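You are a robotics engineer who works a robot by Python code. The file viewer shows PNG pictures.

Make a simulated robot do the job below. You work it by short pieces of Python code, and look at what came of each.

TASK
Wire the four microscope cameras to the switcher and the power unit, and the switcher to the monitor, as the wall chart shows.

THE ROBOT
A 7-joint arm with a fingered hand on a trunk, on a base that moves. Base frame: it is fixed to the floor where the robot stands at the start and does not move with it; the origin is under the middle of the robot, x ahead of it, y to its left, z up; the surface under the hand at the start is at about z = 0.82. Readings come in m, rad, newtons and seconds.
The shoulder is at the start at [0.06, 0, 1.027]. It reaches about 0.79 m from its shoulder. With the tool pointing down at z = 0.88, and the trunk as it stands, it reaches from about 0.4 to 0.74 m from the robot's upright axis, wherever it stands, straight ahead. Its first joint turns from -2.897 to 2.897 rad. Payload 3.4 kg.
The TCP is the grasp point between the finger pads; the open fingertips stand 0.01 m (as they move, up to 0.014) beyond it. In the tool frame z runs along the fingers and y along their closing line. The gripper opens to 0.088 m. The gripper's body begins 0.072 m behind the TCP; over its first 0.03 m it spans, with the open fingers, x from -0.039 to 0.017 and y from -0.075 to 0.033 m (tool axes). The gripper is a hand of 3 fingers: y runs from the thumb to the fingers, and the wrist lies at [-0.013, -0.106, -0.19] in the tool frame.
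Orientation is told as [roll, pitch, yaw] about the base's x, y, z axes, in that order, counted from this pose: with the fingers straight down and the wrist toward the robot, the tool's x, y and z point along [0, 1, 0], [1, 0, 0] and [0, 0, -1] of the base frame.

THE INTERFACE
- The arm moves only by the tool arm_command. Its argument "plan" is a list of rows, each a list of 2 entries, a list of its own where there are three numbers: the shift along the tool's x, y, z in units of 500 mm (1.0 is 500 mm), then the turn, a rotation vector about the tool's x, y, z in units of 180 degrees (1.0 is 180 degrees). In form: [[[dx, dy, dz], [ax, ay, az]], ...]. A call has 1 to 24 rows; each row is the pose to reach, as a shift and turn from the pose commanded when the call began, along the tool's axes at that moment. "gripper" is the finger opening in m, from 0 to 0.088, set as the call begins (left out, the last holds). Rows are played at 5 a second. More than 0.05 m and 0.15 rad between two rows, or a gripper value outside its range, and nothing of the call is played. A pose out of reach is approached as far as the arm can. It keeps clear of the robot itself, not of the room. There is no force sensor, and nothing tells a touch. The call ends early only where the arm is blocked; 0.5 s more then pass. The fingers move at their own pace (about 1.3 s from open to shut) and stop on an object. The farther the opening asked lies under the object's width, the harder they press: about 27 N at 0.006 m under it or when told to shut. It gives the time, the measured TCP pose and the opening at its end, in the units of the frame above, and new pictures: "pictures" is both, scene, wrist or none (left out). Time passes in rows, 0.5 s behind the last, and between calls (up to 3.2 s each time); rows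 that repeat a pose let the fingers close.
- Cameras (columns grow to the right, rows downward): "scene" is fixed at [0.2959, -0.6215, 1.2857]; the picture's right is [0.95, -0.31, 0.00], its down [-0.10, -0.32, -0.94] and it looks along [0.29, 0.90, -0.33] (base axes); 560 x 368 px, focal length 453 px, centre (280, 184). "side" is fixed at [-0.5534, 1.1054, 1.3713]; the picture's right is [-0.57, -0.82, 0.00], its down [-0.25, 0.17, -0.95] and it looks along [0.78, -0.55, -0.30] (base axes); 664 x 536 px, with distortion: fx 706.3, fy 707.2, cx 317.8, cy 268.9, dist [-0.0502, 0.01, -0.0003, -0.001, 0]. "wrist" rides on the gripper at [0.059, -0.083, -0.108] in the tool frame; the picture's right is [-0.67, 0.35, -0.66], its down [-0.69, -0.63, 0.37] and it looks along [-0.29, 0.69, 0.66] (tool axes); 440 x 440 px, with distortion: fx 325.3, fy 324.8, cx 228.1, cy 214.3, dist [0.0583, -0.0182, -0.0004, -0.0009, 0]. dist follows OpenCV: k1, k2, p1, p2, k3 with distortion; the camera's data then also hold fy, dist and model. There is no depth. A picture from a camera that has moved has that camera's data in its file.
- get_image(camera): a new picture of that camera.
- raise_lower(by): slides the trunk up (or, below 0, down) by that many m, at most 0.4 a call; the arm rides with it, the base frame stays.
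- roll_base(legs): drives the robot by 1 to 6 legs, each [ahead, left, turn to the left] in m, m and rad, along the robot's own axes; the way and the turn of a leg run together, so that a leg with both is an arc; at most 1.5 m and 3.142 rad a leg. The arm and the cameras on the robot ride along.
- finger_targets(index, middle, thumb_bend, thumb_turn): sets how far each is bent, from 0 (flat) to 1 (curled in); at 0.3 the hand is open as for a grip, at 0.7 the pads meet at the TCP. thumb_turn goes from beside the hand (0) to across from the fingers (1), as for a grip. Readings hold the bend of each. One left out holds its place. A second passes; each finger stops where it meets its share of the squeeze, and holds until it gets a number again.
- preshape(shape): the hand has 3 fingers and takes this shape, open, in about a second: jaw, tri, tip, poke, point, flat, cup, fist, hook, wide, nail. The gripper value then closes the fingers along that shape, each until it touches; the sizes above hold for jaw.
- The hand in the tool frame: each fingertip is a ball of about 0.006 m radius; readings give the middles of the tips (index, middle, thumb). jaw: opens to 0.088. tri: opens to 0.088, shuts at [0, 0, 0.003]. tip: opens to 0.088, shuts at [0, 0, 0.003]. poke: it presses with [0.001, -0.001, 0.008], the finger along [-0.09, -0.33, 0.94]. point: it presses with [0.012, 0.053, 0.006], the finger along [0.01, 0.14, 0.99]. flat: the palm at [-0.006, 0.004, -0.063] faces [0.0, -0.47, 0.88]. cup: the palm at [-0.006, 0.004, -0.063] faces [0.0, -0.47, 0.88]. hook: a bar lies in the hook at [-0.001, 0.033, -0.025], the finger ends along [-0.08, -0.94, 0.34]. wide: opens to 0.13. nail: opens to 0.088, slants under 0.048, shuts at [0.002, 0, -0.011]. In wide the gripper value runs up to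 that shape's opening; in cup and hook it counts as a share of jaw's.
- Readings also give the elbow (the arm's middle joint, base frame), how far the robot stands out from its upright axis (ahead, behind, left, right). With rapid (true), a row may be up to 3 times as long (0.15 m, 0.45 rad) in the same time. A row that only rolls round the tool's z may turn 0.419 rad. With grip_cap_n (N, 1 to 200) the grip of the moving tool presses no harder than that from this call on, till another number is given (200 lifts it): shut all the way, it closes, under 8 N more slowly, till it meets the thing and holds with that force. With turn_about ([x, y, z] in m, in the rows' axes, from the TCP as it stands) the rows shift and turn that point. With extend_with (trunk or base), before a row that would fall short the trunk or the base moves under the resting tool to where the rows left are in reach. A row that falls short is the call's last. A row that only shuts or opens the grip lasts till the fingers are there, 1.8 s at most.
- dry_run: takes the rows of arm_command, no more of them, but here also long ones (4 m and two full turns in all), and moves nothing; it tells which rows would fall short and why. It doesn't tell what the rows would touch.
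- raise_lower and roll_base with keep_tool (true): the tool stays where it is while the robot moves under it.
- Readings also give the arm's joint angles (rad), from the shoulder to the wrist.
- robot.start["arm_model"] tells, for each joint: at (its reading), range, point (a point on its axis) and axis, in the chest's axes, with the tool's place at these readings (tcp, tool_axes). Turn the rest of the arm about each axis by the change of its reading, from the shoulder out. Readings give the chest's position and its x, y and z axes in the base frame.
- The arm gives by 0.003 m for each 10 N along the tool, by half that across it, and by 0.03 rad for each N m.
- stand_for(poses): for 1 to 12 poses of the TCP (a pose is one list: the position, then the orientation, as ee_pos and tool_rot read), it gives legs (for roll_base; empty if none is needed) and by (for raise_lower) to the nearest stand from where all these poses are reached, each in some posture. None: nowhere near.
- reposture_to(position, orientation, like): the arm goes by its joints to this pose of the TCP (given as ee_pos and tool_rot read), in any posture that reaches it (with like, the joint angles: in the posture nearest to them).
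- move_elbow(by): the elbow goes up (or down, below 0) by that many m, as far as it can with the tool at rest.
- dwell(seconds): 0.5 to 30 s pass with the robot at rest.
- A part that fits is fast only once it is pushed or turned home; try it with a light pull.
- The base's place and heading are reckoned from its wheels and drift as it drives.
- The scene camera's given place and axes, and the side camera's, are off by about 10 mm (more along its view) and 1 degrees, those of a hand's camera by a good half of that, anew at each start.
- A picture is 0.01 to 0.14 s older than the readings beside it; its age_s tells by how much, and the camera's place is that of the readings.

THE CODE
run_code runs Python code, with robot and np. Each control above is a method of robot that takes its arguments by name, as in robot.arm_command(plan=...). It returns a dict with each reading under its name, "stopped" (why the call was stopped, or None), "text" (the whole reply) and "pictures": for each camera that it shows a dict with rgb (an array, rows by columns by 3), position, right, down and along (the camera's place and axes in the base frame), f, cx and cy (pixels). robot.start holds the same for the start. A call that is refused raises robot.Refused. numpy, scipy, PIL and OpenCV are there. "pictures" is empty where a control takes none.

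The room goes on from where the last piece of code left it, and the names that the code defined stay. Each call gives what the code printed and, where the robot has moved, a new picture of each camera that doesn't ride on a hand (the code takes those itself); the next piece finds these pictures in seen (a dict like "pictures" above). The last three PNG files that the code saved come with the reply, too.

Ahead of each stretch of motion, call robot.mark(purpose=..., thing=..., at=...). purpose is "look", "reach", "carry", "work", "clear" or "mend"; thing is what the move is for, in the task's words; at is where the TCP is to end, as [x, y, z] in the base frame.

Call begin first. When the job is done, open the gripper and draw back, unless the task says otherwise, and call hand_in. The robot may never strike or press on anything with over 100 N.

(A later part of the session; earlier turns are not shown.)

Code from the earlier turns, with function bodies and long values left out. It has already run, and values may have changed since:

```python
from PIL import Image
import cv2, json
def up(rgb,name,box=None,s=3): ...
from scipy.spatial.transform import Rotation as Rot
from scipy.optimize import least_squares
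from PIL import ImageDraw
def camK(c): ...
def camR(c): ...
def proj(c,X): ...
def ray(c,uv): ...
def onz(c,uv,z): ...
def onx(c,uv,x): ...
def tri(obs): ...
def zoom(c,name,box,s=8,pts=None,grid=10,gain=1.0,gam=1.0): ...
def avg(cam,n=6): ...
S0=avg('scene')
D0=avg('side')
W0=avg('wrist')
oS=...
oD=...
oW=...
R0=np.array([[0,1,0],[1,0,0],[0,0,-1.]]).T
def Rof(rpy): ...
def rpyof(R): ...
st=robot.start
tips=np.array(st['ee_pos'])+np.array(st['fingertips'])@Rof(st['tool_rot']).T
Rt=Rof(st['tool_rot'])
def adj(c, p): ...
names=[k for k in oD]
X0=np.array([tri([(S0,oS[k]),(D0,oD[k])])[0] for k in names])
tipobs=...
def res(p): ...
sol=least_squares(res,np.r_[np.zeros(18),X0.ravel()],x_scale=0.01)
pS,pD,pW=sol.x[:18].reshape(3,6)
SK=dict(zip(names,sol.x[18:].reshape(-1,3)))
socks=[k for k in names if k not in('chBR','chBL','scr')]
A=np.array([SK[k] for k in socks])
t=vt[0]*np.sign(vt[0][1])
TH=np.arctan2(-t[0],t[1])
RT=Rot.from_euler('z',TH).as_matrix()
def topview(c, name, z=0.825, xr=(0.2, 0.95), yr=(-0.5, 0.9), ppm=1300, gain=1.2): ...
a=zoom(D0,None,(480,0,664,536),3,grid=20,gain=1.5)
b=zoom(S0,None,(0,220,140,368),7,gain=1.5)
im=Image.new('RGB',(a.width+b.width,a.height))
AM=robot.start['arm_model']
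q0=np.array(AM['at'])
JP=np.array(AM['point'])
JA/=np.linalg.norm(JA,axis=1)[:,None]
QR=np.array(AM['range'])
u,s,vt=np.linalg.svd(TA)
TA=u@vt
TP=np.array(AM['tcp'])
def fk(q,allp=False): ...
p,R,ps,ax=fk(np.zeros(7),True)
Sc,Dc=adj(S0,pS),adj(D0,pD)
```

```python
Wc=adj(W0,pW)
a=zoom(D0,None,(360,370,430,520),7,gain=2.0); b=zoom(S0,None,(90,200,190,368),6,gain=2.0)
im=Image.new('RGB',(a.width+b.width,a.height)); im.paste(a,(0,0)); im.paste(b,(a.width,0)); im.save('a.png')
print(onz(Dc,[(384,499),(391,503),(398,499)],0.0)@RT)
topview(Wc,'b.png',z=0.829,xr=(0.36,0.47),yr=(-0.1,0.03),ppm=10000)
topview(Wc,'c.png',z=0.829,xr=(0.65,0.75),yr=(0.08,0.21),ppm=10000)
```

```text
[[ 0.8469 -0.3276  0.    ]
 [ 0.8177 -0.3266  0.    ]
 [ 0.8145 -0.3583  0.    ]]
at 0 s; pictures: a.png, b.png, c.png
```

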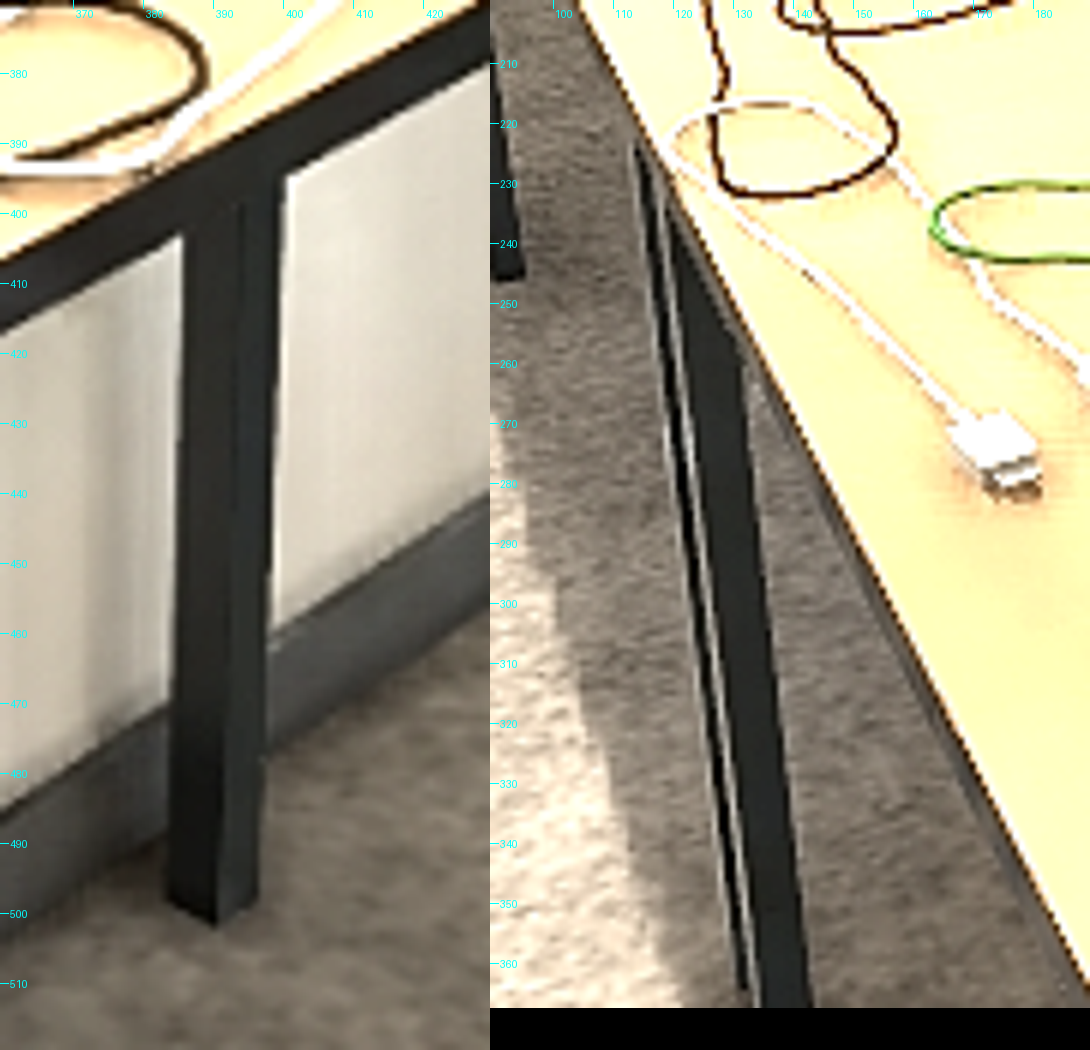

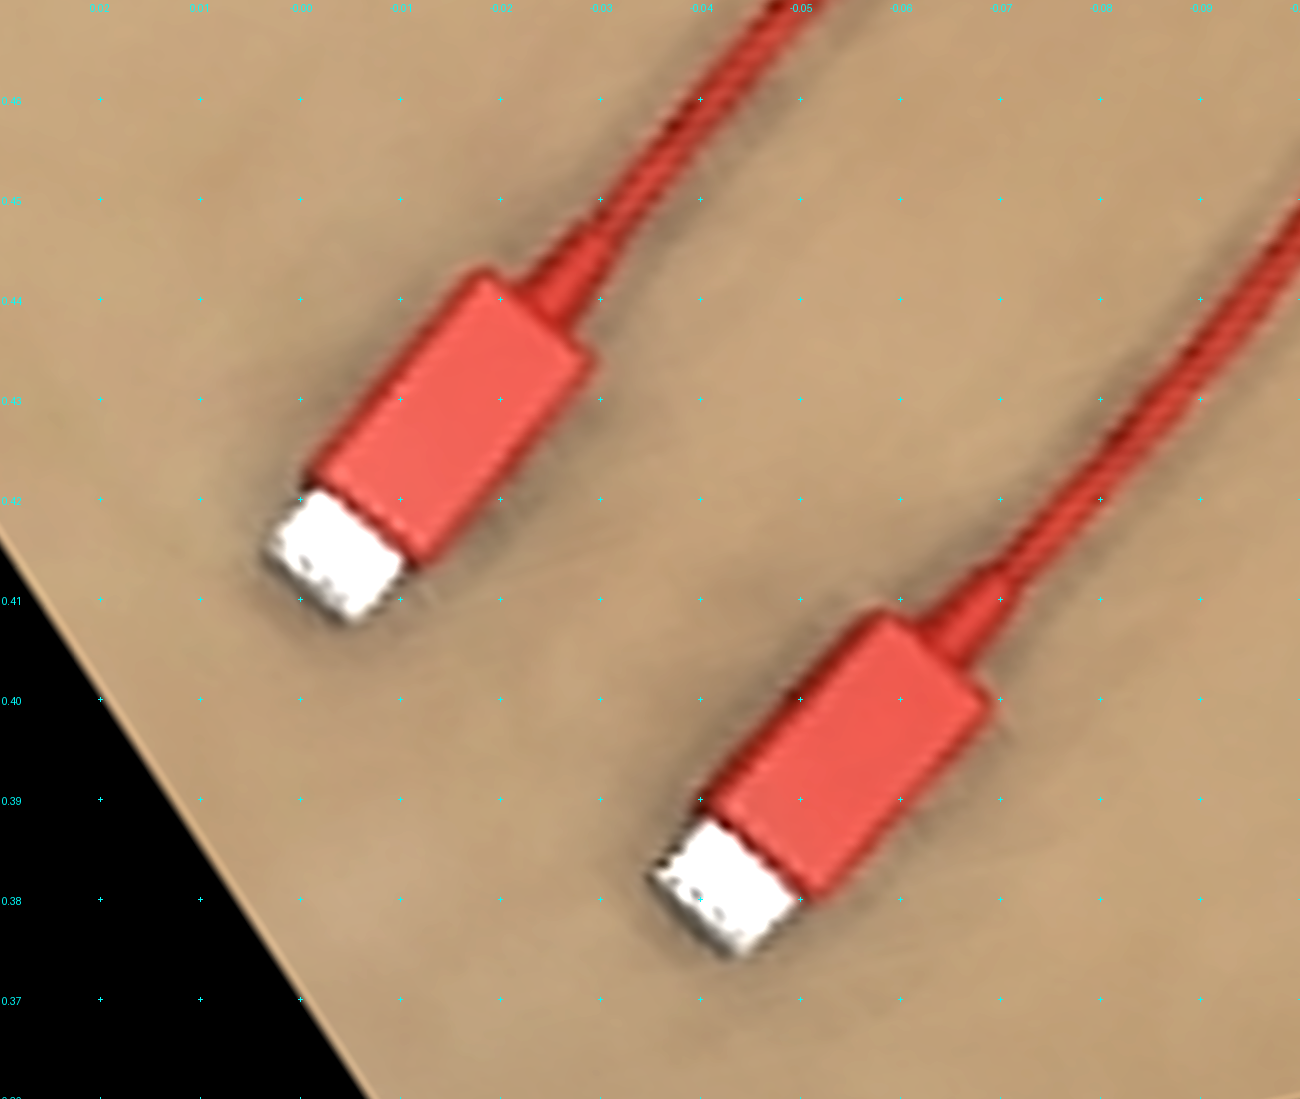

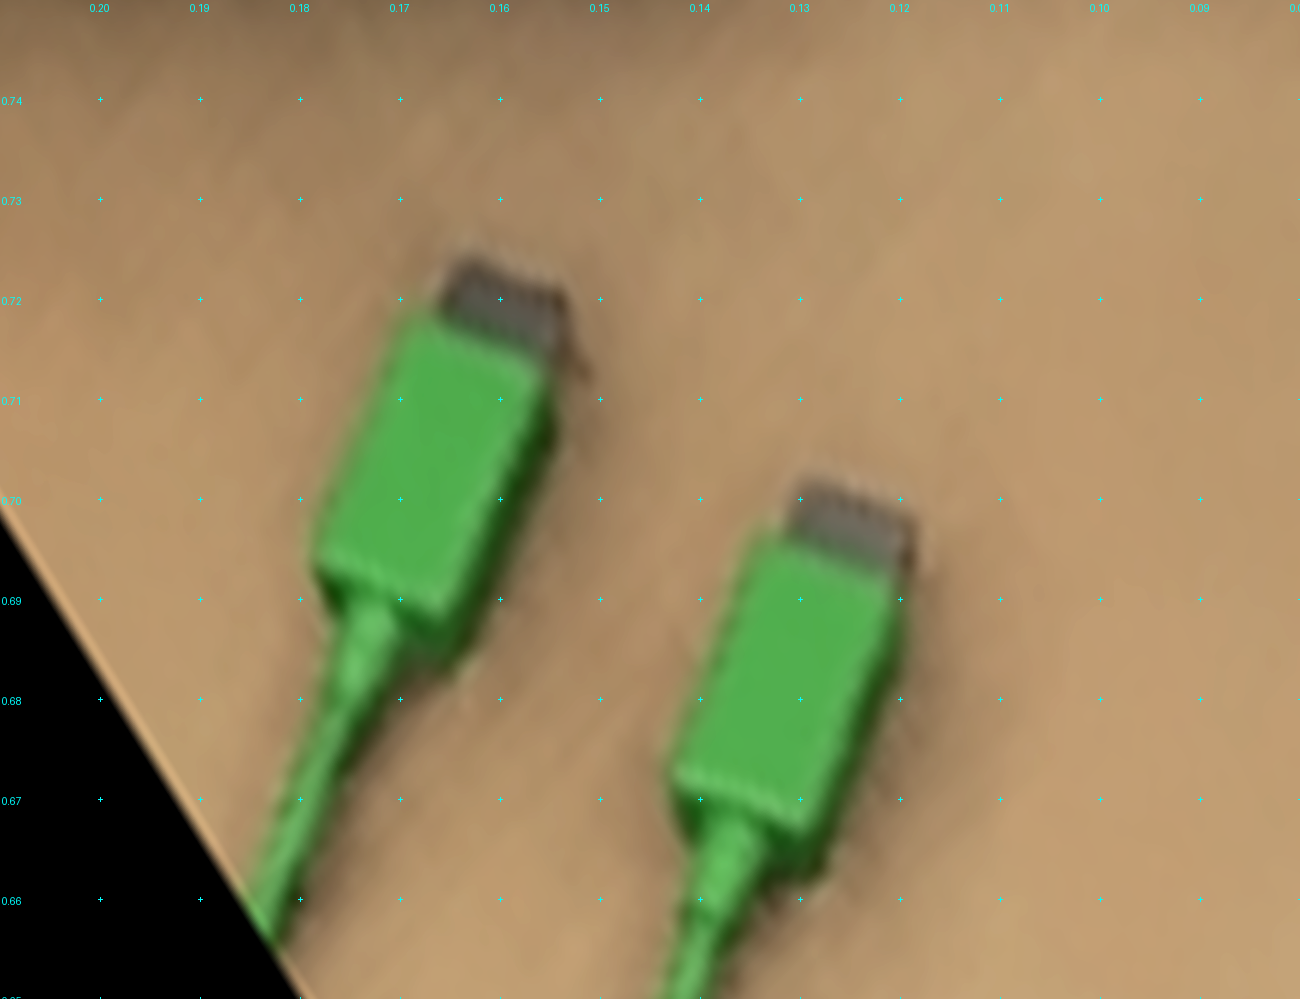

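```python
print(tri([(Sc,(77,290)),(Dc,(511.5,388))]),tri([(Sc,(72,266)),(Dc,(514,356))]))
def Rgrip(h,phi,kind='F'):
    f=np.array([np.cos(h),np.sin(h),0]);upv=np.array([0,0,1.])
    z=f*np.sin(phi)-upv*np.cos(phi); x=f*np.cos(phi)+upv*np.sin(phi)
    if kind=='N': x=-x
    return np.c_[x,np.cross(z,x),z]
def ik(p,R,qi,n=150):
    q=qi.copy()
    for it in range(n):
        pp,RR,ps,ax=fk(q,True)
        e=np.r_[p-pp,0.3*Rot.from_matrix(R@RR.T).as_rotvec()]
        if np.linalg.norm(e)<1e-4: break
        J=np.r_[np.cross(ax,pp-ps).T,0.3*ax.T]
        dq=J.T@np.linalg.solve(J@J.T+1e-4*np.eye(6),e)
        dq*=min(1,0.2/np.abs(dq).max()); q=np.clip(q+dq,QR[:,0],QR[:,1])
    return q,np.linalg.norm(e)
d2r=np.radians
def test(stand,p,h,phi,kind):
    pc=np.array(p)-[stand[0],stand[1],1.027];R=Rgrip(d2r(h),d2r(phi),kind)
    q=q0.copy();rv=Rot.from_matrix(R@TA.T).as_rotvec()
    h0=90 if kind=='F' else -90
    for s in np.linspace(0,1,12):
        q,e=ik(TP+(pc-TP)*s,Rgrip(d2r(h0+(h-h0)*s),d2r(phi*s),kind),q)
    ps=fk(q,True)[2]
    return q.round(2),round(e,4),'elbow',(ps[3]+[stand[0],stand[1],1.027]).round(2),'wrist',(ps[5]+[stand[0],stand[1],1.027]).round(2)
L=(0.11,0.425)
for nm,p,h,k in [('A1',(.545,.715,.826),120,'F'),('A2',(.497,.685,.826),120,'F'),('B1',(.695,.615,.826),15,'F'),('B2',(.685,.557,.826),25,'F'),('C1',(.435,.6,.826),85,'F'),('C2',(.385,.607,.826),85,'F'),('D1',(.565,.315,.826),100,'F'),('Y1',(.7,.27,.826),-70,'N'),('Y2',(.652,.25,.826),-70,'F'),('G1',(.708,.167,.826),-18,'F'),
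   ('rD',(.747,.635,.883),0,'F'),('rP',(.747,.597,.883),0,'F'),('DC1',(.747,.328,.851),0,'F'),('IN1',(.747,.338,.905),0,'N'),('yD',(.747,.495,.883),0,'N'),('gP',(.747,.0,.883),0,'F')]:
    print(nm,*test(L,p,h,40 if k=='F' else 30,k))
```

```text
(array([0.1686, 0.1876, 0.8028]), [array([-1.9,  1.6]), array([-2.1, -1.4])]) (array([0.1706, 0.182 , 0.8601]), [array([-0.6,  0.5]), array([-0.6, -0.4])])
A1 [-0.54  0.66 -0.22  1.97  1.83  0.78 -1.49] 0.0001 elbow [0.33 0.51 1.21] wrist [0.52 0.55 0.96]
A2 [-0.8   0.6  -0.51  2.21  1.96  0.94 -1.59] 0.0 elbow [0.3  0.53 1.23] wrist [0.47 0.52 0.96]
B1 [-0.95  0.91 -0.45  1.56 -0.94  0.67  3.  ] 0.0001 elbow [0.31 0.6  1.16] wrist [0.54 0.68 0.96]
B2 [ 0.45  1.2   1.13  1.87 -2.24  1.36  3.  ] 0.0001 elbow [0.41 0.34 1.11] wrist [0.52 0.6  0.96]
C1 [-2.02 -0.32 -1.79  2.57 -0.17 -0.67  0.6 ] 0.2032 elbow [0.24 0.36 1.27] wrist [0.4  0.47 1.03]
C2 [-0.56 -1.47  0.01  2.57  0.11  0.53  0.82] 0.4549 elbow [-0.05  0.29  1.09] wrist [0.17 0.43 1.26]
D1 [ 0.05  0.93 -0.77  1.8   1.61  1.47 -1.55] 0.0 elbow [0.39 0.39 1.16] wrist [0.48 0.17 0.96]
Y1 [ 0.35  0.67  0.09  1.76  0.11 -0.1  -0.94] 0.0001 elbow [0.35 0.36 1.21] wrist [0.57 0.31 1.  ]
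Y2 [-0.29  1.28 -0.67  0.95 -0.17  1.45  3.  ] 0.0001 elbow [0.42 0.48 1.08] wrist [0.71 0.41 0.96]
G1 [-0.03  0.92 -0.39  1.51 -1.14  0.5   2.96] 0.0 elbow [0.4  0.42 1.16] wrist [0.62 0.31 0.96]
rD [-0.59  1.1   0.06  0.89 -1.03  1.27  2.82] 0.0 elbow [0.38 0.56 1.11] wrist [0.62 0.74 1.02]
rP [-0.54  0.99  0.04  1.09 -1.06  1.18  2.87] 0.0 elbow [0.37 0.55 1.14] wrist [0.62 0.7  1.02]
DC1 [-0.28  0.8  -0.34  1.61 -1.24  0.51  2.98] 0.0 elbow [0.38 0.47 1.18] wrist [0.62 0.43 0.99]
IN1 [ 0.21  0.94 -0.31  1.03  1.12  1.26 -2.54] 0.0 elbow [0.39 0.37 1.16] wrist [0.66 0.23 1.08]
yD [ 0.05  0.8  -0.04  1.32  1.03  0.86 -2.46] 0.0 elbow [0.38 0.41 1.18] wrist [0.66 0.39 1.05]
gP [ 0.31  1.22 -0.73  0.87  0.76  0.34  0.91] 0.0001 elbow [0.4  0.33 1.09] wrist [0.62 0.11 1.02]
at 0 s; pictures: none, as the robot has not moved
```

```python
LOG=[]
def show(r,keys=('time_s','ee_pos','tool_rot','width','joint angles','robot x, y, heading','chest position','stopped')):
    print({k:r.get(k) for k in keys})
robot.mark(purpose='reach',thing='black lead for the red camera',at=list(RT@np.array([0.695,0.615,0.826])))
r=robot.roll_base(legs=[[0.048,0.428,0.1875]])
print(r['text'])
W1=avg('wrist',4); print({k:v for k,v in W1.items() if k!='rgb'})
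Rt=Rof(r['tool_rot']);print(Rt.T@(W1['position']-r['ee_pos']), camR(W1)@Rt)
zoom(W1,'a.png',(0,0,440,440),3,pts=proj(adj(W1,pW),np.array([SK[k] for k in socks])),grid=20)
r1=r
```

```text
time_s: 2.6
ee_pos: [0.3941, 0.584, 1.1826]
tool_rot: [0.0, -0.002, 0.186]
width: 0.0876
shape: jaw
bend: [0.3, 0.3, 0.3, 0.97]
fingertips: [[0.0045, 0.0485, 0.002], [-0.0093, 0.0506, 0.0031], [0.001, -0.0504, 0.0015]]
joint angles: [-0.307, -0.302, -0.012, 1.702, -0.199, 1.124, 0.323]
elbow: [0.0277, 0.413, 1.284]
trunk travel left (down, up): [-0.5, 0.09]
robot x, y, heading: [0.0058, 0.4243, 0.185]
stands out: [0.474, 0.245, 0.258, 0.261]
chest position: [0.005, 0.4236, 1.0268]
chest axes: [[0.9829, 0.1843, 0.0006], [-0.1843, 0.9829, -0.0001], [-0.0006, 0.0, 1.0]]
4.0437103994490355
{'position': array([0.3011, 0.6251, 1.2906]), 'right': array([ 0.465 , -0.595 ,  0.6556]), 'down': array([-0.4924, -0.7891, -0.367 ]), 'along': array([ 0.7357, -0.1522, -0.66  ]), 'f': 325.3, 'cx': 228.1, 'cy': 214.3, 'fy': 324.8, 'dist': array([ 0.0583, -0.0182, -0.0004, -0.0009,  0.    ]), 'model': 'radial', 'age_s': 0.045}
[ 0.0576 -0.0836 -0.1082] [[-0.6707  0.3482 -0.6549]
 [-0.6845 -0.6306  0.3657]
 [-0.2856  0.6936  0.6614]]
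at 3 s; pictures: scene, side, a.png
```

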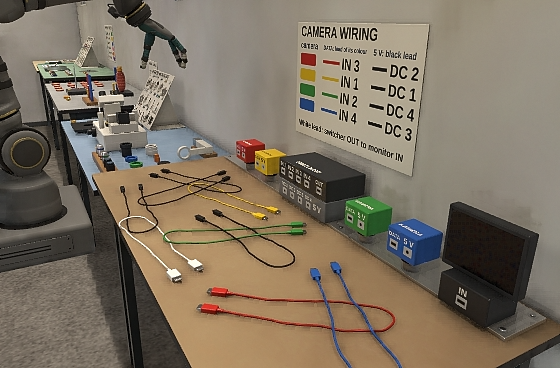

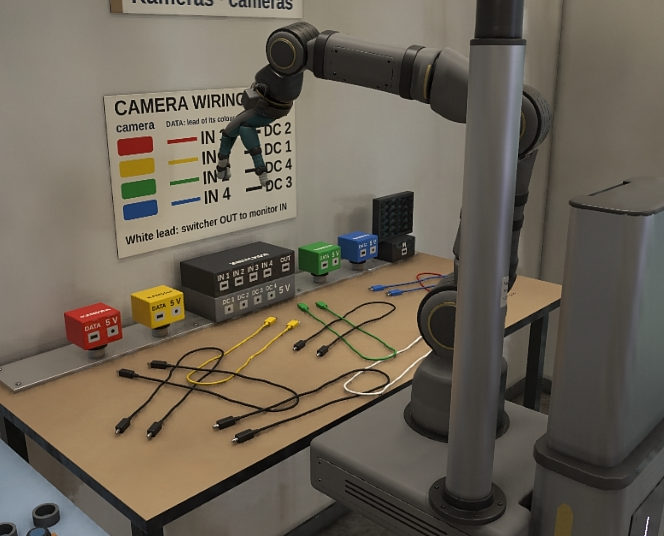

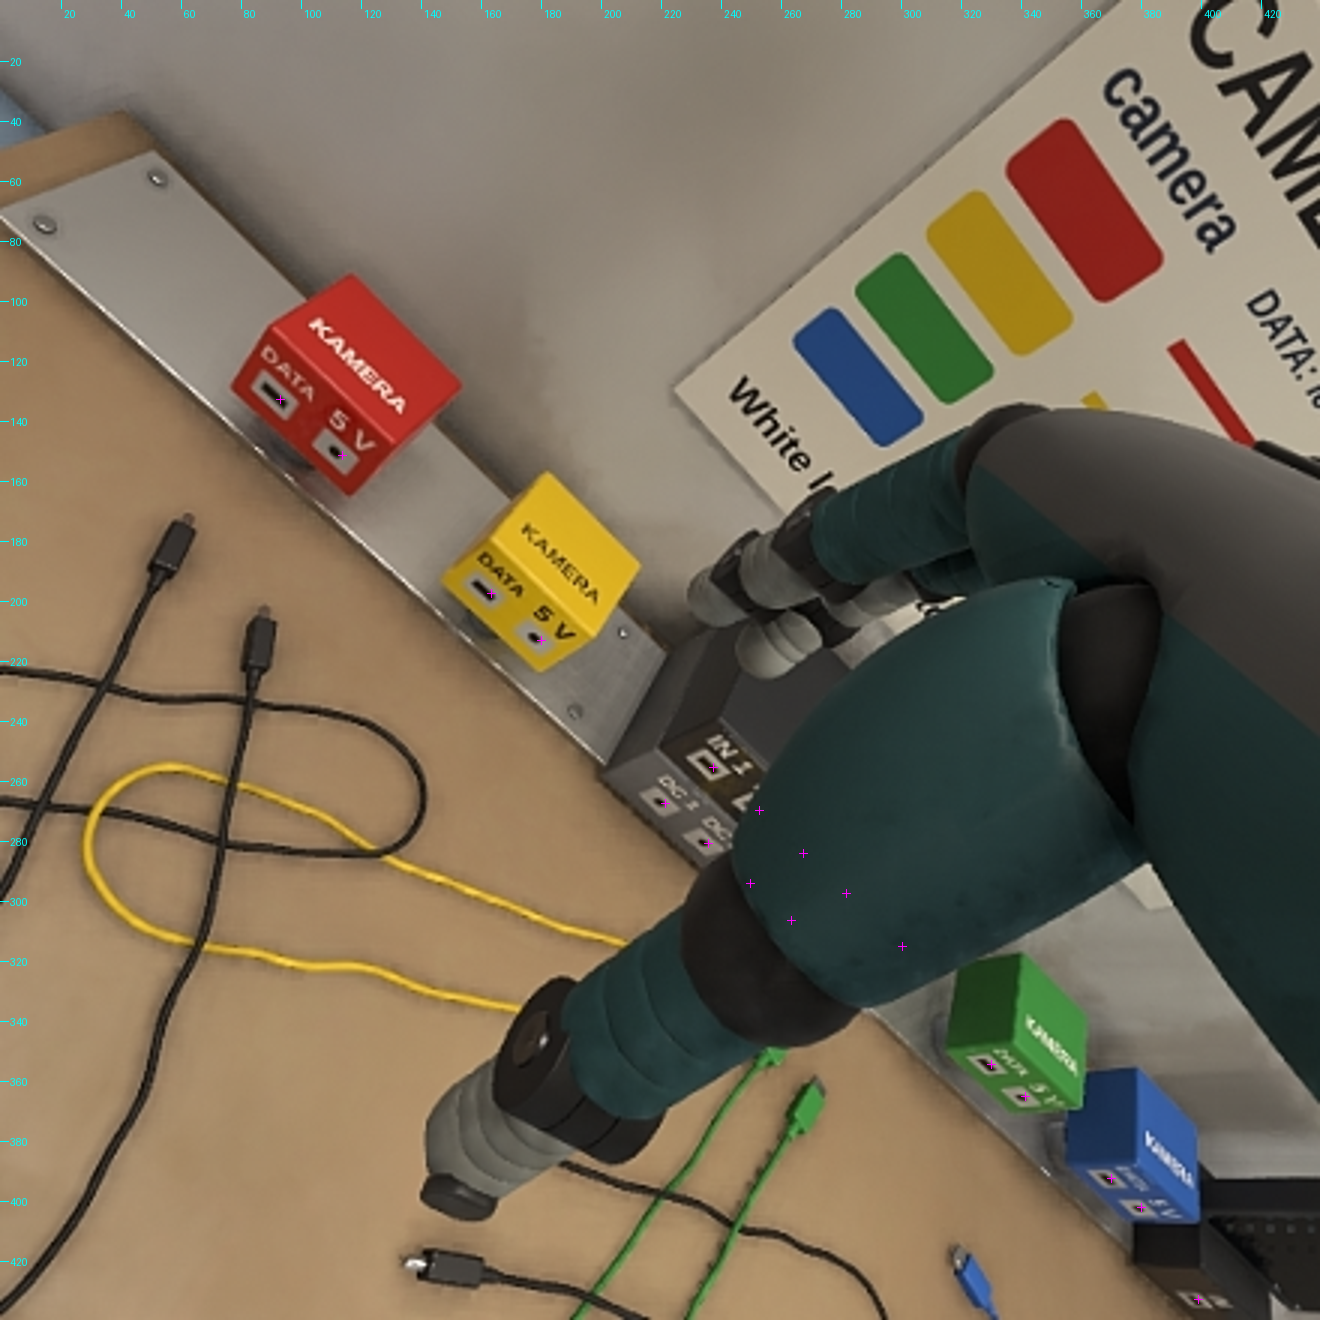

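```python
def panelview(c,yr,zr,ppm,x=0.76,T=None):
    H=int(round((zr[1]-zr[0])*ppm));Wd=int(round((yr[1]-yr[0])*ppm))
    zs=zr[1]-(np.arange(H)+.5)/ppm; ys=yr[1]-(np.arange(Wd)+.5)/ppm
    Z,Y=np.meshgrid(zs,ys,indexing='ij')
    G=np.stack([np.full((H,Wd),x),Y,Z],-1).reshape(-1,3)
    G=G@RT.T if T is None else G@T[0].T+T[1]
    uv=proj(c,G).reshape(H,Wd,2).astype(np.float32)
    return cv2.remap(c['rgb'],uv[...,0],uv[...,1],cv2.INTER_CUBIC)
a=panelview(adj(W0,pW),(-0.04,0.27),(0.82,0.945),5000)
b=panelview(adj(W1,pW),(0.42,0.68),(0.85,0.93),6000)
Image.fromarray(a).save('a.png');Image.fromarray(b).save('b.png')
```

```text
at 3 s; pictures: a.png, b.png
```

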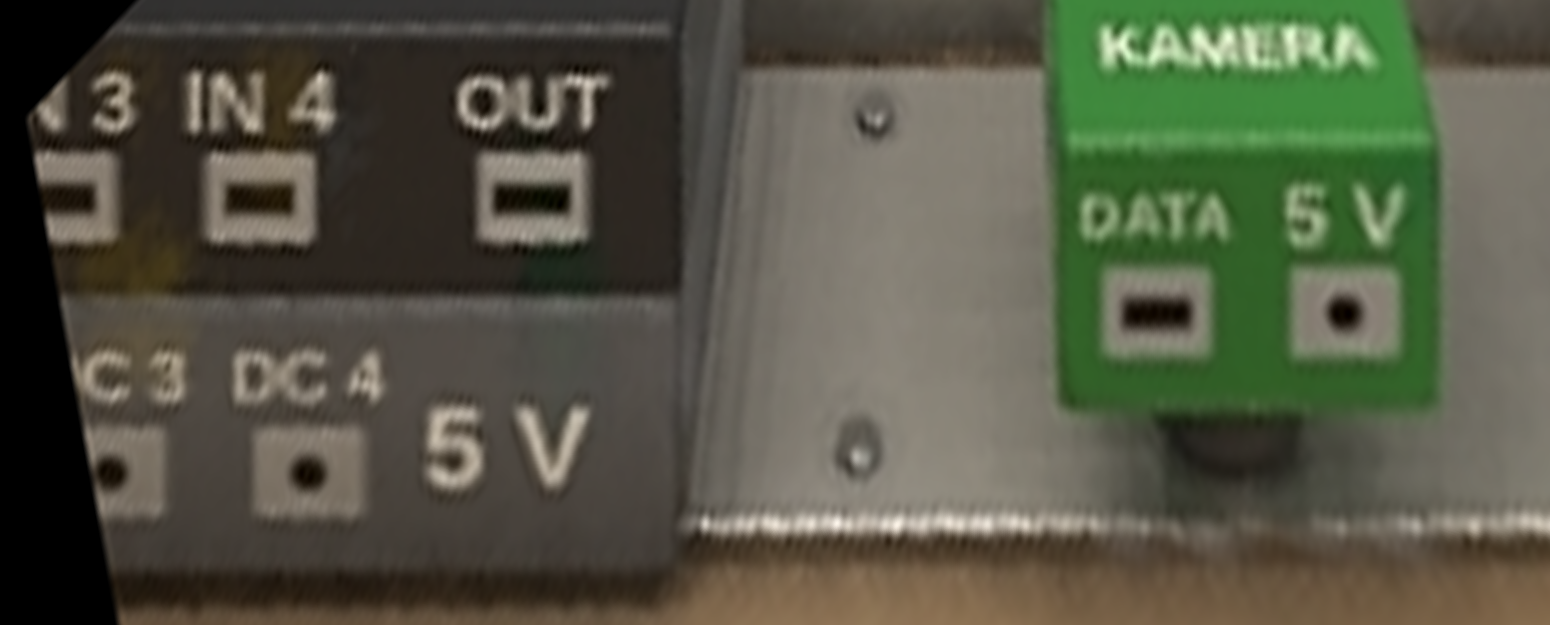

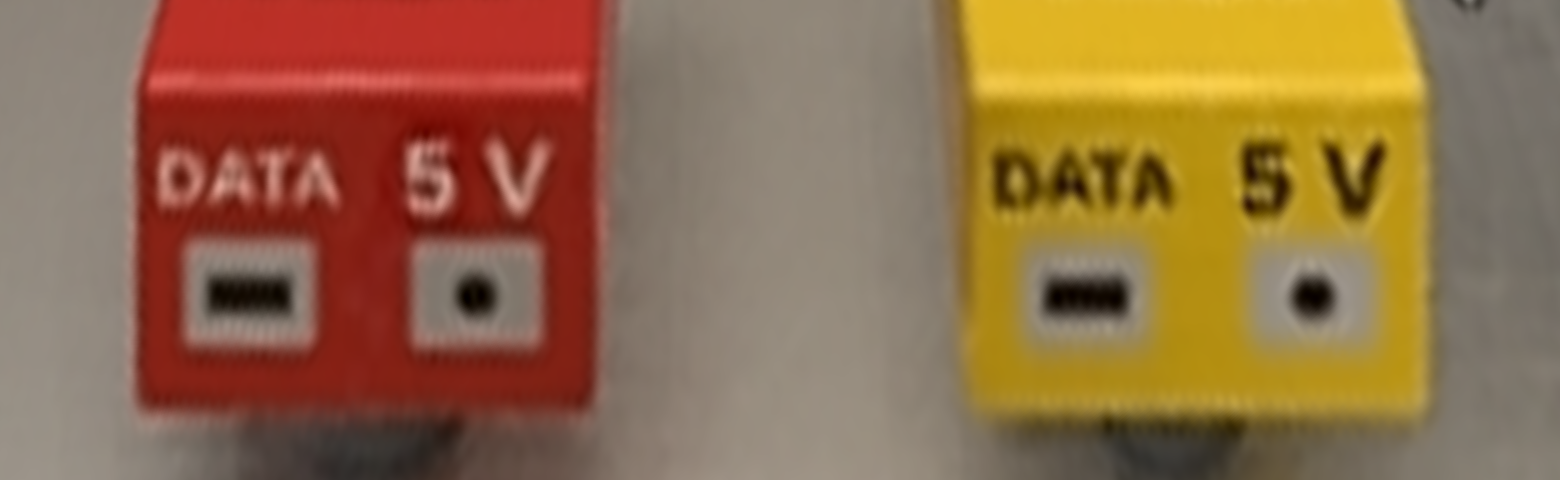

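```python
from scipy.ndimage import gaussian_filter
SY={k:(RT.T@SK[k]) for k in socks}
for k in socks: SY[k][0]=0.76
def Rz(a): return Rot.from_euler('z',a).as_matrix()
STANDS=[np.array([0,0,TH,0,0,0.]),np.array([0,0,TH,0,0,0.])]   # table->base : Rz(yaw)@X+(x,y,dz), small tilts
def Tof(s):
    R=Rz(s[2])@Rot.from_rotvec([s[4],s[5],0]).as_matrix(); c=np.array([.76,.25,.85])
    return R,np.array([s[0],s[1],s[3]])+Rz(s[2])@c-R@c
def camT(c,s,p=None):
    # corrected camera, in table frame
    d=adj(c,pW if p is None else p); R,t=Tof(s)
    d['position']=R.T@(d['position']-t)
    for k in('right','down','along'): d[k]=R.T@d[k]
    return d
def fixT(c,p):
    return camT(c,np.array([0,0,d2r(10.742),0,0,0.]),p)
I3=(np.eye(3),np.zeros(3))
def kind(k): return 'dc' if (k[:2]=='DC' or k[1]=='P') else ('hd' if k in('OUT','MON') else 'usb')
PPM=5000
def templ(kd,blur):
    ys=(np.arange(-50,50)+.5)/PPM; zs=(np.arange(-40,40)+.5)/PPM; Y,Z=np.meshgrid(ys,zs)
    h=(np.hypot(Y,Z)<0.00365) if kd=='dc' else ((abs(Y)<(0.007 if kd=='usb' else .0078))&(abs(Z)<0.0032))
    return gaussian_filter(1-h.astype(np.float32),blur)[8:-8,4:-4]
def findsock(cT,k,rng=0.008):
    X=SY[k]; uv=proj(cT,X)[0]; h,wd=cT['rgb'].shape[:2]
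    if (X-cT['position'])@cT['along']<0.05 or not(6<uv[0]<wd-6 and 6<uv[1]<h-6): return None
    im=panelview(cT,(X[1]-.0092-rng,X[1]+.0092+rng),(X[2]-.0064-rng,X[2]+.0064+rng),PPM,T=I3).astype(np.float32)
    g=im.min(2)*0.5+im.mean(2)*0.5
    J=np.c_[proj(cT,X+[0,.001,0])[0]-uv,proj(cT,X+[0,0,.001])[0]-uv]; sv=np.linalg.svd(J)[1]
    m=cv2.matchTemplate(g,templ(kind(k),min(6,2.5/np.sqrt(sv[0]*sv[1]))),cv2.TM_CCOEFF_NORMED)
    i,j=np.unravel_index(m.argmax(),m.shape)
    if i in(0,m.shape[0]-1) or j in(0,m.shape[1]-1): return None
    di=(m[i-1,j]-m[i+1,j])/(2*(m[i-1,j]-2*m[i,j]+m[i+1,j]));dj=(m[i,j-1]-m[i,j+1])/(2*(m[i,j-1]-2*m[i,j]+m[i,j+1]))
    dy=-(j+dj-(m.shape[1]-1)/2)/PPM; dz=-(i+di-(m.shape[0]-1)/2)/PPM
    return proj(cT,X+[0,dy,dz])[0],float(m[i,j]),dy,dz,sv[1]
VIEWS=[]
def addview(c,si,r=None,rng=0.008,thr=0.85,skip=(),verbose=True):
    cT=camT(c,STANDS[si]); o={}
    for k in socks:
        if k in skip: continue
        f=findsock(cT,k,rng)
        if f and f[1]>thr and f[4]>0.12:
            o[k]=f[0]
            if verbose: print(k,'q%.2f dy%.1f dz%.1f px/mm %.2f'%(f[1],f[2]*1e3,f[3]*1e3,f[4]),end=' | ')
    if verbose: print()
    VIEWS.append(dict(c=c,s=si,o=o,r=r,d=np.zeros(6))); return VIEWS[-1]
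addview(W0,0,st);addview(W1,1,r1)
for c,p,o in((S0,pS,oS),(D0,pD,oD)):
    for k in socks:
        f=findsock(fixT(c,p),k,0.005); print(k,None if f is None else ((f[0]-o[k]).round(1),round(f[1],2)),end=' ')
    print()
```

```text
IN4 q0.99 dy-0.4 dz-0.3 px/mm 0.52 | OUT q0.99 dy-0.3 dz-0.2 px/mm 0.50 | DC4 q0.99 dy-0.0 dz-0.5 px/mm 0.45 | gD q0.99 dy-0.7 dz-0.2 px/mm 0.43 | gP q0.99 dy-0.4 dz-0.3 px/mm 0.41 | bD q0.99 dy-0.2 dz-0.3 px/mm 0.37 | bP q0.99 dy-0.3 dz-0.3 px/mm 0.35 | MON q0.99 dy0.3 dz-0.4 px/mm 0.28 | 
rD q0.99 dy3.5 dz-1.8 px/mm 0.44 | rP q0.99 dy3.7 dz-1.8 px/mm 0.43 | yD q0.98 dy3.7 dz-2.1 px/mm 0.40 | yP q0.98 dy3.8 dz-2.1 px/mm 0.39 | IN1 q0.99 dy2.4 dz-2.3 px/mm 0.36 | DC1 q0.99 dy2.4 dz-2.9 px/mm 0.32 | DC2 q0.98 dy1.9 dz-3.2 px/mm 0.31 | gD q0.99 dy0.3 dz-3.1 px/mm 0.25 | gP q0.98 dy-0.5 dz-3.4 px/mm 0.24 | bD q0.97 dy-0.8 dz-3.5 px/mm 0.21 | bP q0.97 dy-1.4 dz-3.3 px/mm 0.21 | MON q0.94 dy-3.0 dz-4.3 px/mm 0.17 | 
rD (array([0.1, 0.2]), 0.88) rP (array([0.1, 0.2]), 0.94) yD (array([-0.1, -0. ]), 0.95) yP (array([0. , 0.2]), 0.94) IN1 (array([ 0.1, -0.2]), 0.94) IN2 (array([-0.1, -0.1]), 0.93) IN3 (array([ 0.1, -0. ]), 0.97) IN4 (array([-0.1,  0. ]), 0.98) OUT (array([-0.1, -0. ]), 0.96) DC1 (array([-0.2,  0.1]), 0.95) DC2 (array([0.1, 0.3]), 0.93) DC3 (array([-0. ,  0.1]), 0.95) DC4 (array([-0. , -0.2]), 0.94) gD (array([ 0. , -0.1]), 0.99) gP (array([-0. ,  0.1]), 0.97) bD (array([0., 0.]), 0.99) bP (array([0.1, 0.1]), 0.98) MON (array([-0. , -0.2]), 0.98) 
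rD (array([ 0.1, -0.1]), 0.99) rP (array([0.2, 0.1]), 0.99) yD (array([0. , 0.3]), 0.98) yP (array([0.1, 0.1]), 0.97) IN1 (array([0.1, 0.2]), 0.99) IN2 (array([0.2, 0. ]), 0.99) IN3 (array([-0.1,  0.2]), 0.99) IN4 (array([-0. , -0.1]), 0.99) OUT (array([ 0.1, -0.1]), 0.98) DC1 (array([0.2, 0.1]), 0.98) DC2 (array([0.1, 0.1]), 0.99) DC3 (array([0.1, 0.2]), 0.99) DC4 (array([0.2, 0.2]), 0.98) gD (array([0.2, 0.2]), 0.97) gP (array([0.2, 0.2]), 0.98) bD (array([0.2, 0.2]), 0.97) bP (array([0.2, 0. ]), 0.96) MON (array([0.2, 0.1]), 0.96)
at 3 s; pictures: none, as the robot has not moved
```

```python
from scipy.sparse import lil_matrix
oSa={k:findsock(fixT(S0,pS),k,0.005)[0] for k in socks}; oDa={k:findsock(fixT(D0,pD),k,0.005)[0] for k in socks}
FIXOBS=[]   # (cam 'S'/'D', stand, base-frame point, uv, sigma)
for j,uv in tipobs['S'].items(): FIXOBS.append(('S',0,tips[j],uv,1.0))
for j,uv in tipobs['D'].items(): FIXOBS.append(('D',0,tips[j],uv,1.0))
NOISE=np.array([.001,.001,.001,.0004,.0004,.0004])
def BA(verbose=True,maxv=40):
    global pS,pD,pW
    V=[v for v in VIEWS if len(v['o'])>0]
    if len(V)>maxv: V=V[:maxv//2]+V[-maxv//2:]
    ns=len(STANDS)
    x0=np.r_[pS,pD,pW,np.array([SY[k][1:] for k in socks]).ravel(),np.ravel(STANDS),np.ravel([v['d'] for v in V])]
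    i1=18+2*len(socks);i2=i1+6*ns
    def res(x,det=False):
        Y=np.c_[np.full(len(socks),.76),x[18:i1].reshape(-1,2)];Z=dict(zip(socks,Y));S=x[i1:i2].reshape(-1,6);D=x[i2:].reshape(-1,6)
        cs={'S':fixT(S0,x[0:6]),'D':fixT(D0,x[6:12])};r=[]
        r.append(((proj(cs['S'],Y)-[oSa[k] for k in socks])/0.15).ravel());r.append(((proj(cs['D'],Y)-[oDa[k] for k in socks])/0.12).ravel())
        for n,si,Pb,uv,sg in FIXOBS:
            R,t=Tof(S[si]); r.append((proj(cs[n],R.T@(Pb-t))[0]-uv)/sg)
        r+=[x[0:3]/0.015,x[3:6]/[.01,.01,.02],x[6:9]/0.015,x[9:12]/[.01,.01,.02],x[12:15]/0.008,x[15:18]/.005]
        r.append([(Z['IN3'][1]-0.258)/1e-4])
        for g in (['rD','rP','yD','yP','gD','gP','bD','bP'],['IN1','IN2','IN3','IN4','OUT'],['DC1','DC2','DC3','DC4','MON']):
            z=np.array([Z[k][2] for k in g]); r.append((z-z.mean())/0.0001)
        for a,b,dd in [('IN1','IN2',.04),('IN2','IN3',.04),('IN3','IN4',.04),('DC1','DC2',.04),('DC2','DC3',.04),('DC3','DC4',.04),('rD','rP',.038),('yD','yP',.038),('gD','gP',.038),('bD','bP',.038),('rD','yD',.14),('gD','bD',.14)]:
            r.append([(Z[a][1]-Z[b][1]-dd)/0.0002])
        for s in S: r.append(s[3:]/[.0002,.0005,.0005])
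        dets=[]
        for v,d in zip(V,D):
            cT=camT(adj(v['c'],d),S[v['s']],x[12:18]); ks=list(v['o'])
            e=proj(cT,[Z[k] for k in ks])-[v['o'][k] for k in ks]; r.append(e.ravel()/0.15); r.append(d/NOISE); dets.append(np.abs(e).max())
        return dets if det else np.concatenate(r)
    sol=least_squares(res,x0,x_scale=0.001,loss='soft_l1',f_scale=2.5,max_nfev=12)
    x=sol.x;pS,pD,pW=x[:18].reshape(3,6)
    for k,yz in zip(socks,x[18:i1].reshape(-1,2)): SY[k][1:]=yz
    for i,s in enumerate(x[i1:i2].reshape(-1,6)): STANDS[i]=s
    for v,d in zip(V,x[i2:].reshape(-1,6)): v['d']=d
    cov=np.sqrt(np.diag(np.linalg.inv(sol.jac.T@sol.jac)))
    if verbose:
        print('cost',round(sol.cost,1),'n',len(sol.fun),'pW',pW*1e3,'sd',cov[12:18]*1e3)
        print('stand',STANDS[-1],'sd',cov[i2-6:i2]*1e3); print('z',SY['rP'][2],SY['IN1'][2],SY['DC1'][2],'sd',cov[19]*1e3)
        for v,e in list(zip(V,res(x,True)))[-6:]: print(len(v['o']),(v['d']*1e3).round(2),round(e,2))
BA()
CAMP=np.array([0.059,-0.083,-0.108])
def pose(r): return np.array(r['ee_pos']),Rof(r['tool_rot'])
def toB(p,R,si=-1):
    Rr,t=Tof(STANDS[si]); return Rr@np.array(p)+t,Rr@R
def toT(p,R,si=-1):
    Rr,t=Tof(STANDS[si]); return Rr.T@(np.array(p)-t),Rr.T@R
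def lerp(a,b,s):
    return a[0]+(b[0]-a[0])*s, a[1]@Rot.from_rotvec(s*Rot.from_matrix(a[1].T@b[1]).as_rotvec()).as_matrix()
def pdist(a,b,v,w): return max(np.linalg.norm(a[0]-b[0])/v,Rot.from_matrix(a[1].T@b[1]).magnitude()/w)
def path(start,wps,v=0.04,w=0.135,blend=0.04,ease=True):
    W=[start]+[(np.array(p,float),R) for p,R in wps]; dense=[start]; cur=start
    for i in range(1,len(W)):
        if i<len(W)-1:
            fa=min(0.5,blend/max(1e-6,np.linalg.norm(W[i][0]-W[i-1][0])));fb=min(0.5,blend/max(1e-6,np.linalg.norm(W[i][0]-W[i+1][0])))
            a=lerp(W[i],W[i-1],fa);b=lerp(W[i],W[i+1],fb)
            dense+=[lerp(cur,a,s) for s in np.linspace(0,1,30)[1:]]
            dense+=[lerp(lerp(a,W[i],s),lerp(W[i],b,s),s) for s in np.linspace(0,1,20)[1:]];cur=b
        else: dense+=[lerp(cur,W[i],s) for s in np.linspace(0,1,30)[1:]]
    L=np.r_[0,np.cumsum([pdist(dense[i],dense[i+1],v,w)+1e-9 for i in range(len(dense)-1)])]
    n=max(1,int(np.ceil(L[-1]+(1.0 if ease and L[-1]>1 else 0))))
    wt=np.ones(n)
    if ease and n>2: wt[0]=0.6;wt[-1]=0.4
    out=[]
    for s in np.cumsum(wt)/wt.sum()*L[-1]:
        i=min(np.searchsorted(L,s),len(L)-1);i=max(i,1); out.append(lerp(dense[i-1],dense[i],min(1,(s-L[i-1])/(L[i]-L[i-1]))))
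    return out
def rows(start,ps): return [[(start[1].T@(p-start[0])/0.5).tolist(),(Rot.from_matrix(start[1].T@R).as_rotvec()/np.pi).tolist()] for p,R in ps]
CMD=pose(r1); LAST=r1
def dry(wps,**kw):
    ps=path(CMD,[toB(*x) for x in wps],**kw)
    if len(ps)>24: ps=[ps[i] for i in np.linspace(0,len(ps)-1,24).round().astype(int)]
    print(len(ps),robot.dry_run(plan=rows(CMD,ps))['text'])
def play(ps,**kw):
    global CMD,LAST
    while ps:
        n=len(ps) if len(ps)<=24 else (len(ps)+1)//2 if len(ps)<=48 else 24
        ch,ps=ps[:n],ps[n:]
        r=robot.arm_command(plan=rows(CMD,ch),**kw);LAST=r
        CMD=ch[-1]; LOG.append((CMD,r))
        p,R=pose(r)
        if r['stopped'] or np.linalg.norm(p-CMD[0])>0.012:
            print('!!!',r['text']); CMD=(p,R); r['bad']=True; return r
    return r
def rep(r=None):
    r=r or LAST;p,R=pose(r)
    print('t',r['time_s'],'T',toT(p,R)[0],'err mm',(RT.T@(p-CMD[0])*1e3).round(1),'mrad',(RT.T@Rot.from_matrix(R@CMD[1].T).as_rotvec()*1e3).round(1),'w',r['width'],'q',r['joint angles'],'chest z',r['chest position'][2])
def go(wps,v=0.04,w=0.135,blend=0.04,ease=True,**kw):
    r=play(path(CMD,[toB(*x) for x in wps],v,w,blend,ease),**kw);rep(r);return r
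def wpic(n=3):
    L=[robot.get_image(camera='wrist')['pictures']['wrist'] for i in range(n)]
    c=dict(L[-1]); c['rgb']=np.mean([l['rgb'] for l in L],0).round().astype(np.uint8); return c
def topT(cT,name,cen,half=0.04,z=0.83,ppm=10000,gain=1.2,hy=None):
    global RT
    sv=RT;RT=np.eye(3);hy=hy or half
    try: return topview(cT,name,z=z,xr=(cen[0]-half,cen[0]+half),yr=(cen[1]-hy,cen[1]+hy),ppm=ppm,gain=gain)
    finally: RT=sv
topT(camT(adj(W1,VIEWS[1]['d']),STANDS[1]),'a.png',(0.69,0.585),0.05,0.832,hy=0.07)
PHI=d2r(40)
dry([((0.66,0.60,0.98),Rgrip(d2r(20),PHI)),((0.69,0.615,0.89),Rgrip(d2r(15),PHI))])
```

```text
cost 12.2 n 189 pW [ 5.4    -1.4776  9.8734  2.1532  2.5868 -3.8906] sd [5.9261 4.0811 5.699  2.3092 2.3828 1.589 ]
stand [ 0.0009  0.0031  0.1881  0.     -0.      0.    ] sd [5.1913 4.0378 8.3991 0.1972 0.4878 0.4991]
z 0.8820349222279407 0.9051199647981475 0.8500021454559292 sd 1.556642230544848
8 [ 0.04 -0.    0.08  0.03  0.01 -0.04] 0.06
12 [ 0.04 -0.02  0.05 -0.01  0.01  0.01] 0.09
14 every row is in reach
fingertips at the last pose, as now bent (base frame): [[0.59, 0.694, 0.891], [0.581, 0.688, 0.882], [0.543, 0.781, 0.889]]
at 3 s; pictures: scene, side, a.png
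```

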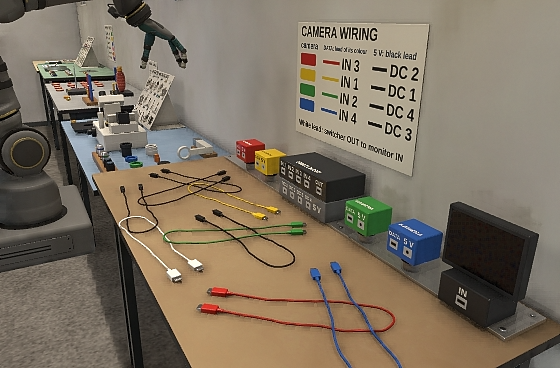

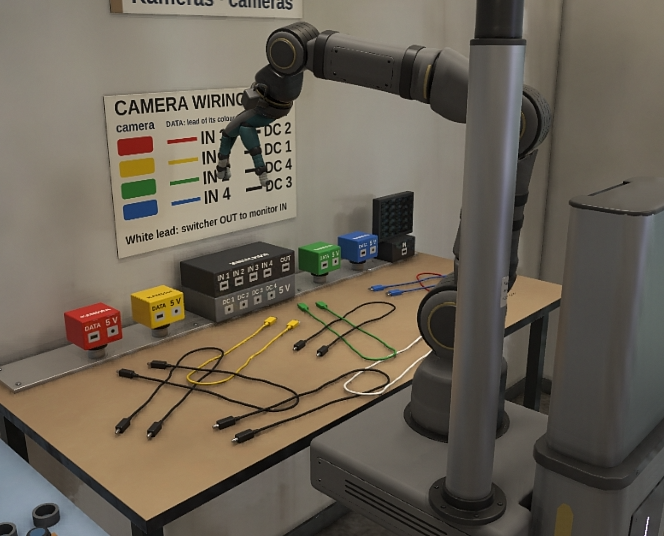

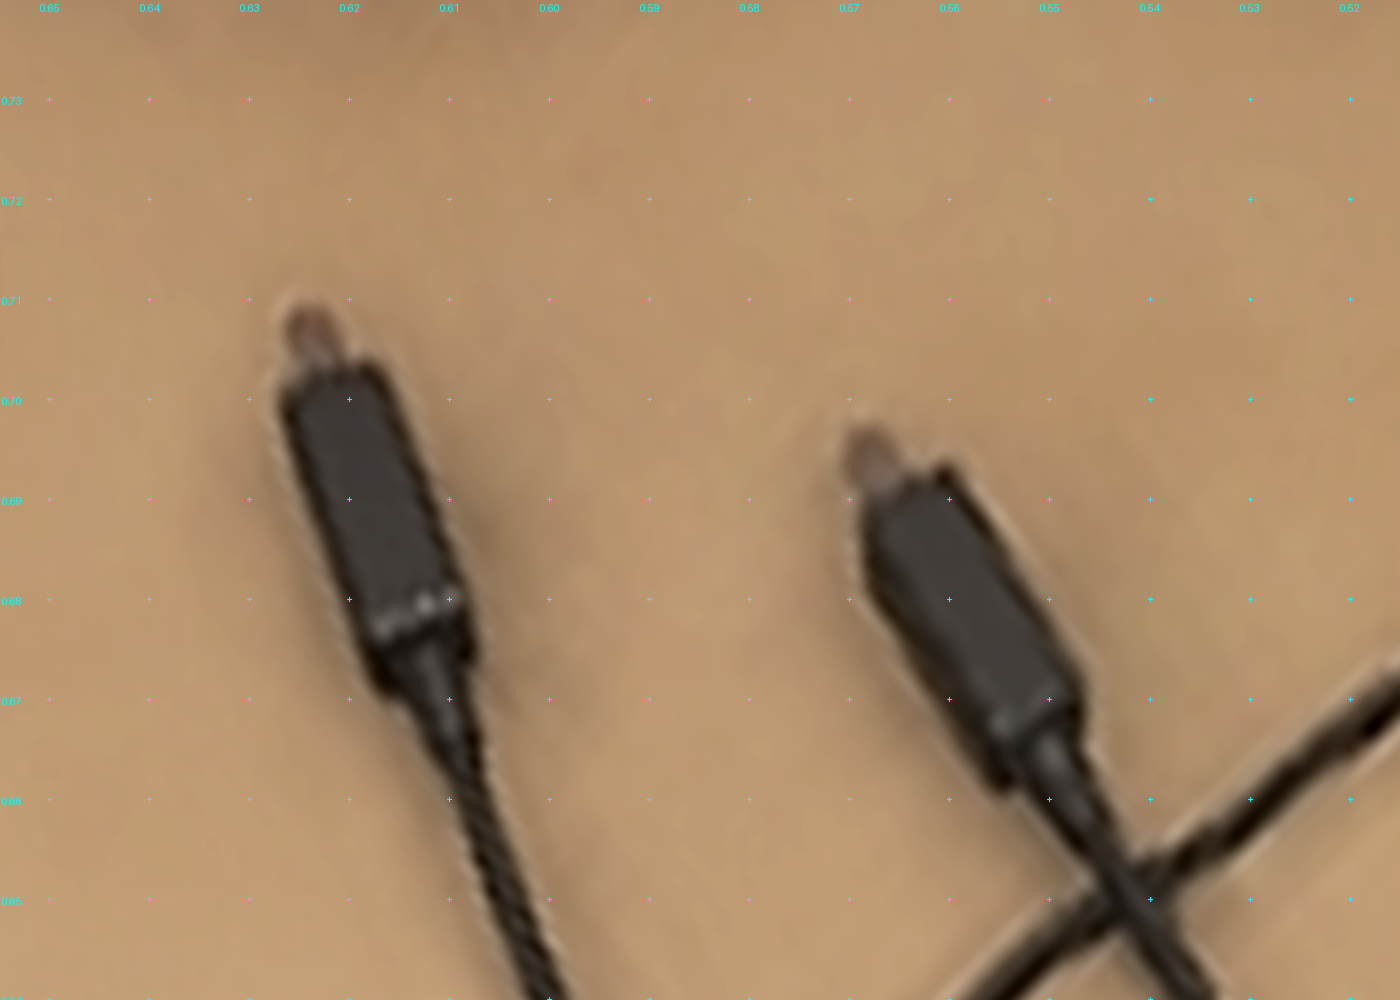

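```python
robot.mark(purpose='reach',thing='black lead for the red camera',at=toB((0.69,0.617,0.826),np.eye(3))[0].tolist())
r=robot.preshape(shape='tip'); print(r['text'])
r=go([((0.62,0.585,1.02),Rgrip(d2r(45),d2r(28)))],gripper=0.04)
print(r['fingertips'],r['bend'])
W2=wpic(); v=addview(W2,1,r,rng=0.012); BA()
p,R=pose(r);print(R.T@(W2['position']-p),CMD[1].T@(W2['position']-CMD[0]))
zoom(W2,'a.png',(0,0,440,440),3,pts=list(v['o'].values())+list(proj(adj(W2,pW),p+np.array(r['fingertips'])@R.T)),grid=20)
```

```text
time_s: 3.5
ee_pos: [0.3926, 0.5832, 1.1829]
tool_rot: [-0.002, -0.002, 0.186]
width: 0.083
shape: tip
bend: [0.31, 0.9, 0.33, 0.97]
fingertips: [[-0.0003, 0.0493, 0.0018], [-0.008, -0.002, -0.0358], [0.001, -0.0504, 0.0015]]
joint angles: [-0.307, -0.302, -0.012, 1.702, -0.199, 1.124, 0.323]
elbow: [0.0277, 0.413, 1.284]
trunk travel left (down, up): [-0.5, 0.09]
robot x, y, heading: [0.0058, 0.4241, 0.185]
stands out: [0.467, 0.245, 0.258, 0.261]
chest position: [0.0049, 0.4239, 1.0268]
chest axes: [[0.9829, 0.1842, 0.0007], [-0.1842, 0.9829, -0.0006], [-0.0008, 0.0005, 1.0]]
t 6.3 T [0.6205 0.5842 1.0197] err mm [ 0.5 -0.8 -0.3] mrad [-5.4 -3.1 -0.7] w 0.0397 q [-0.264, 0.178, 0.251, 1.82, -0.899, 0.71, 2.021] chest z 1.0268
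[[-0.0002, 0.0267, 0.0024], [-0.0076, -0.0033, -0.0388], [-0.0003, -0.0275, 0.0024]] [0.52, 0.93, 0.53, 1.0]
rD q0.98 dy-2.9 dz4.0 px/mm 0.68 | rP q0.98 dy-2.5 dz4.1 px/mm 0.63 | yD q0.98 dy-1.3 dz4.5 px/mm 0.51 | 
cost 13.8 n 201 pW [ 4.4365  1.318  13.2183  2.4656  5.2865 -3.3944] sd [4.7568 2.9312 3.7023 1.7319 2.0877 1.3915]
stand [-0.001   0.0017  0.1846  0.     -0.      0.    ] sd [3.4244 3.7026 5.8216 0.1964 0.4834 0.4989]
z 0.8816485598332695 0.9047240326865814 0.8496251133195818 sd 1.3554561140760029
8 [ 0.35 -0.06  0.24  0.02 -0.09 -0.04] 0.06
12 [-0.05  0.27 -0.32  0.07  0.07  0.13] 0.09
3 [-0.27 -0.17  0.28 -0.07  0.06 -0.1 ] 0.07
[ 0.0572 -0.0817 -0.1081] [ 0.057  -0.0815 -0.1073]
at 6 s; pictures: scene, side, a.png
```

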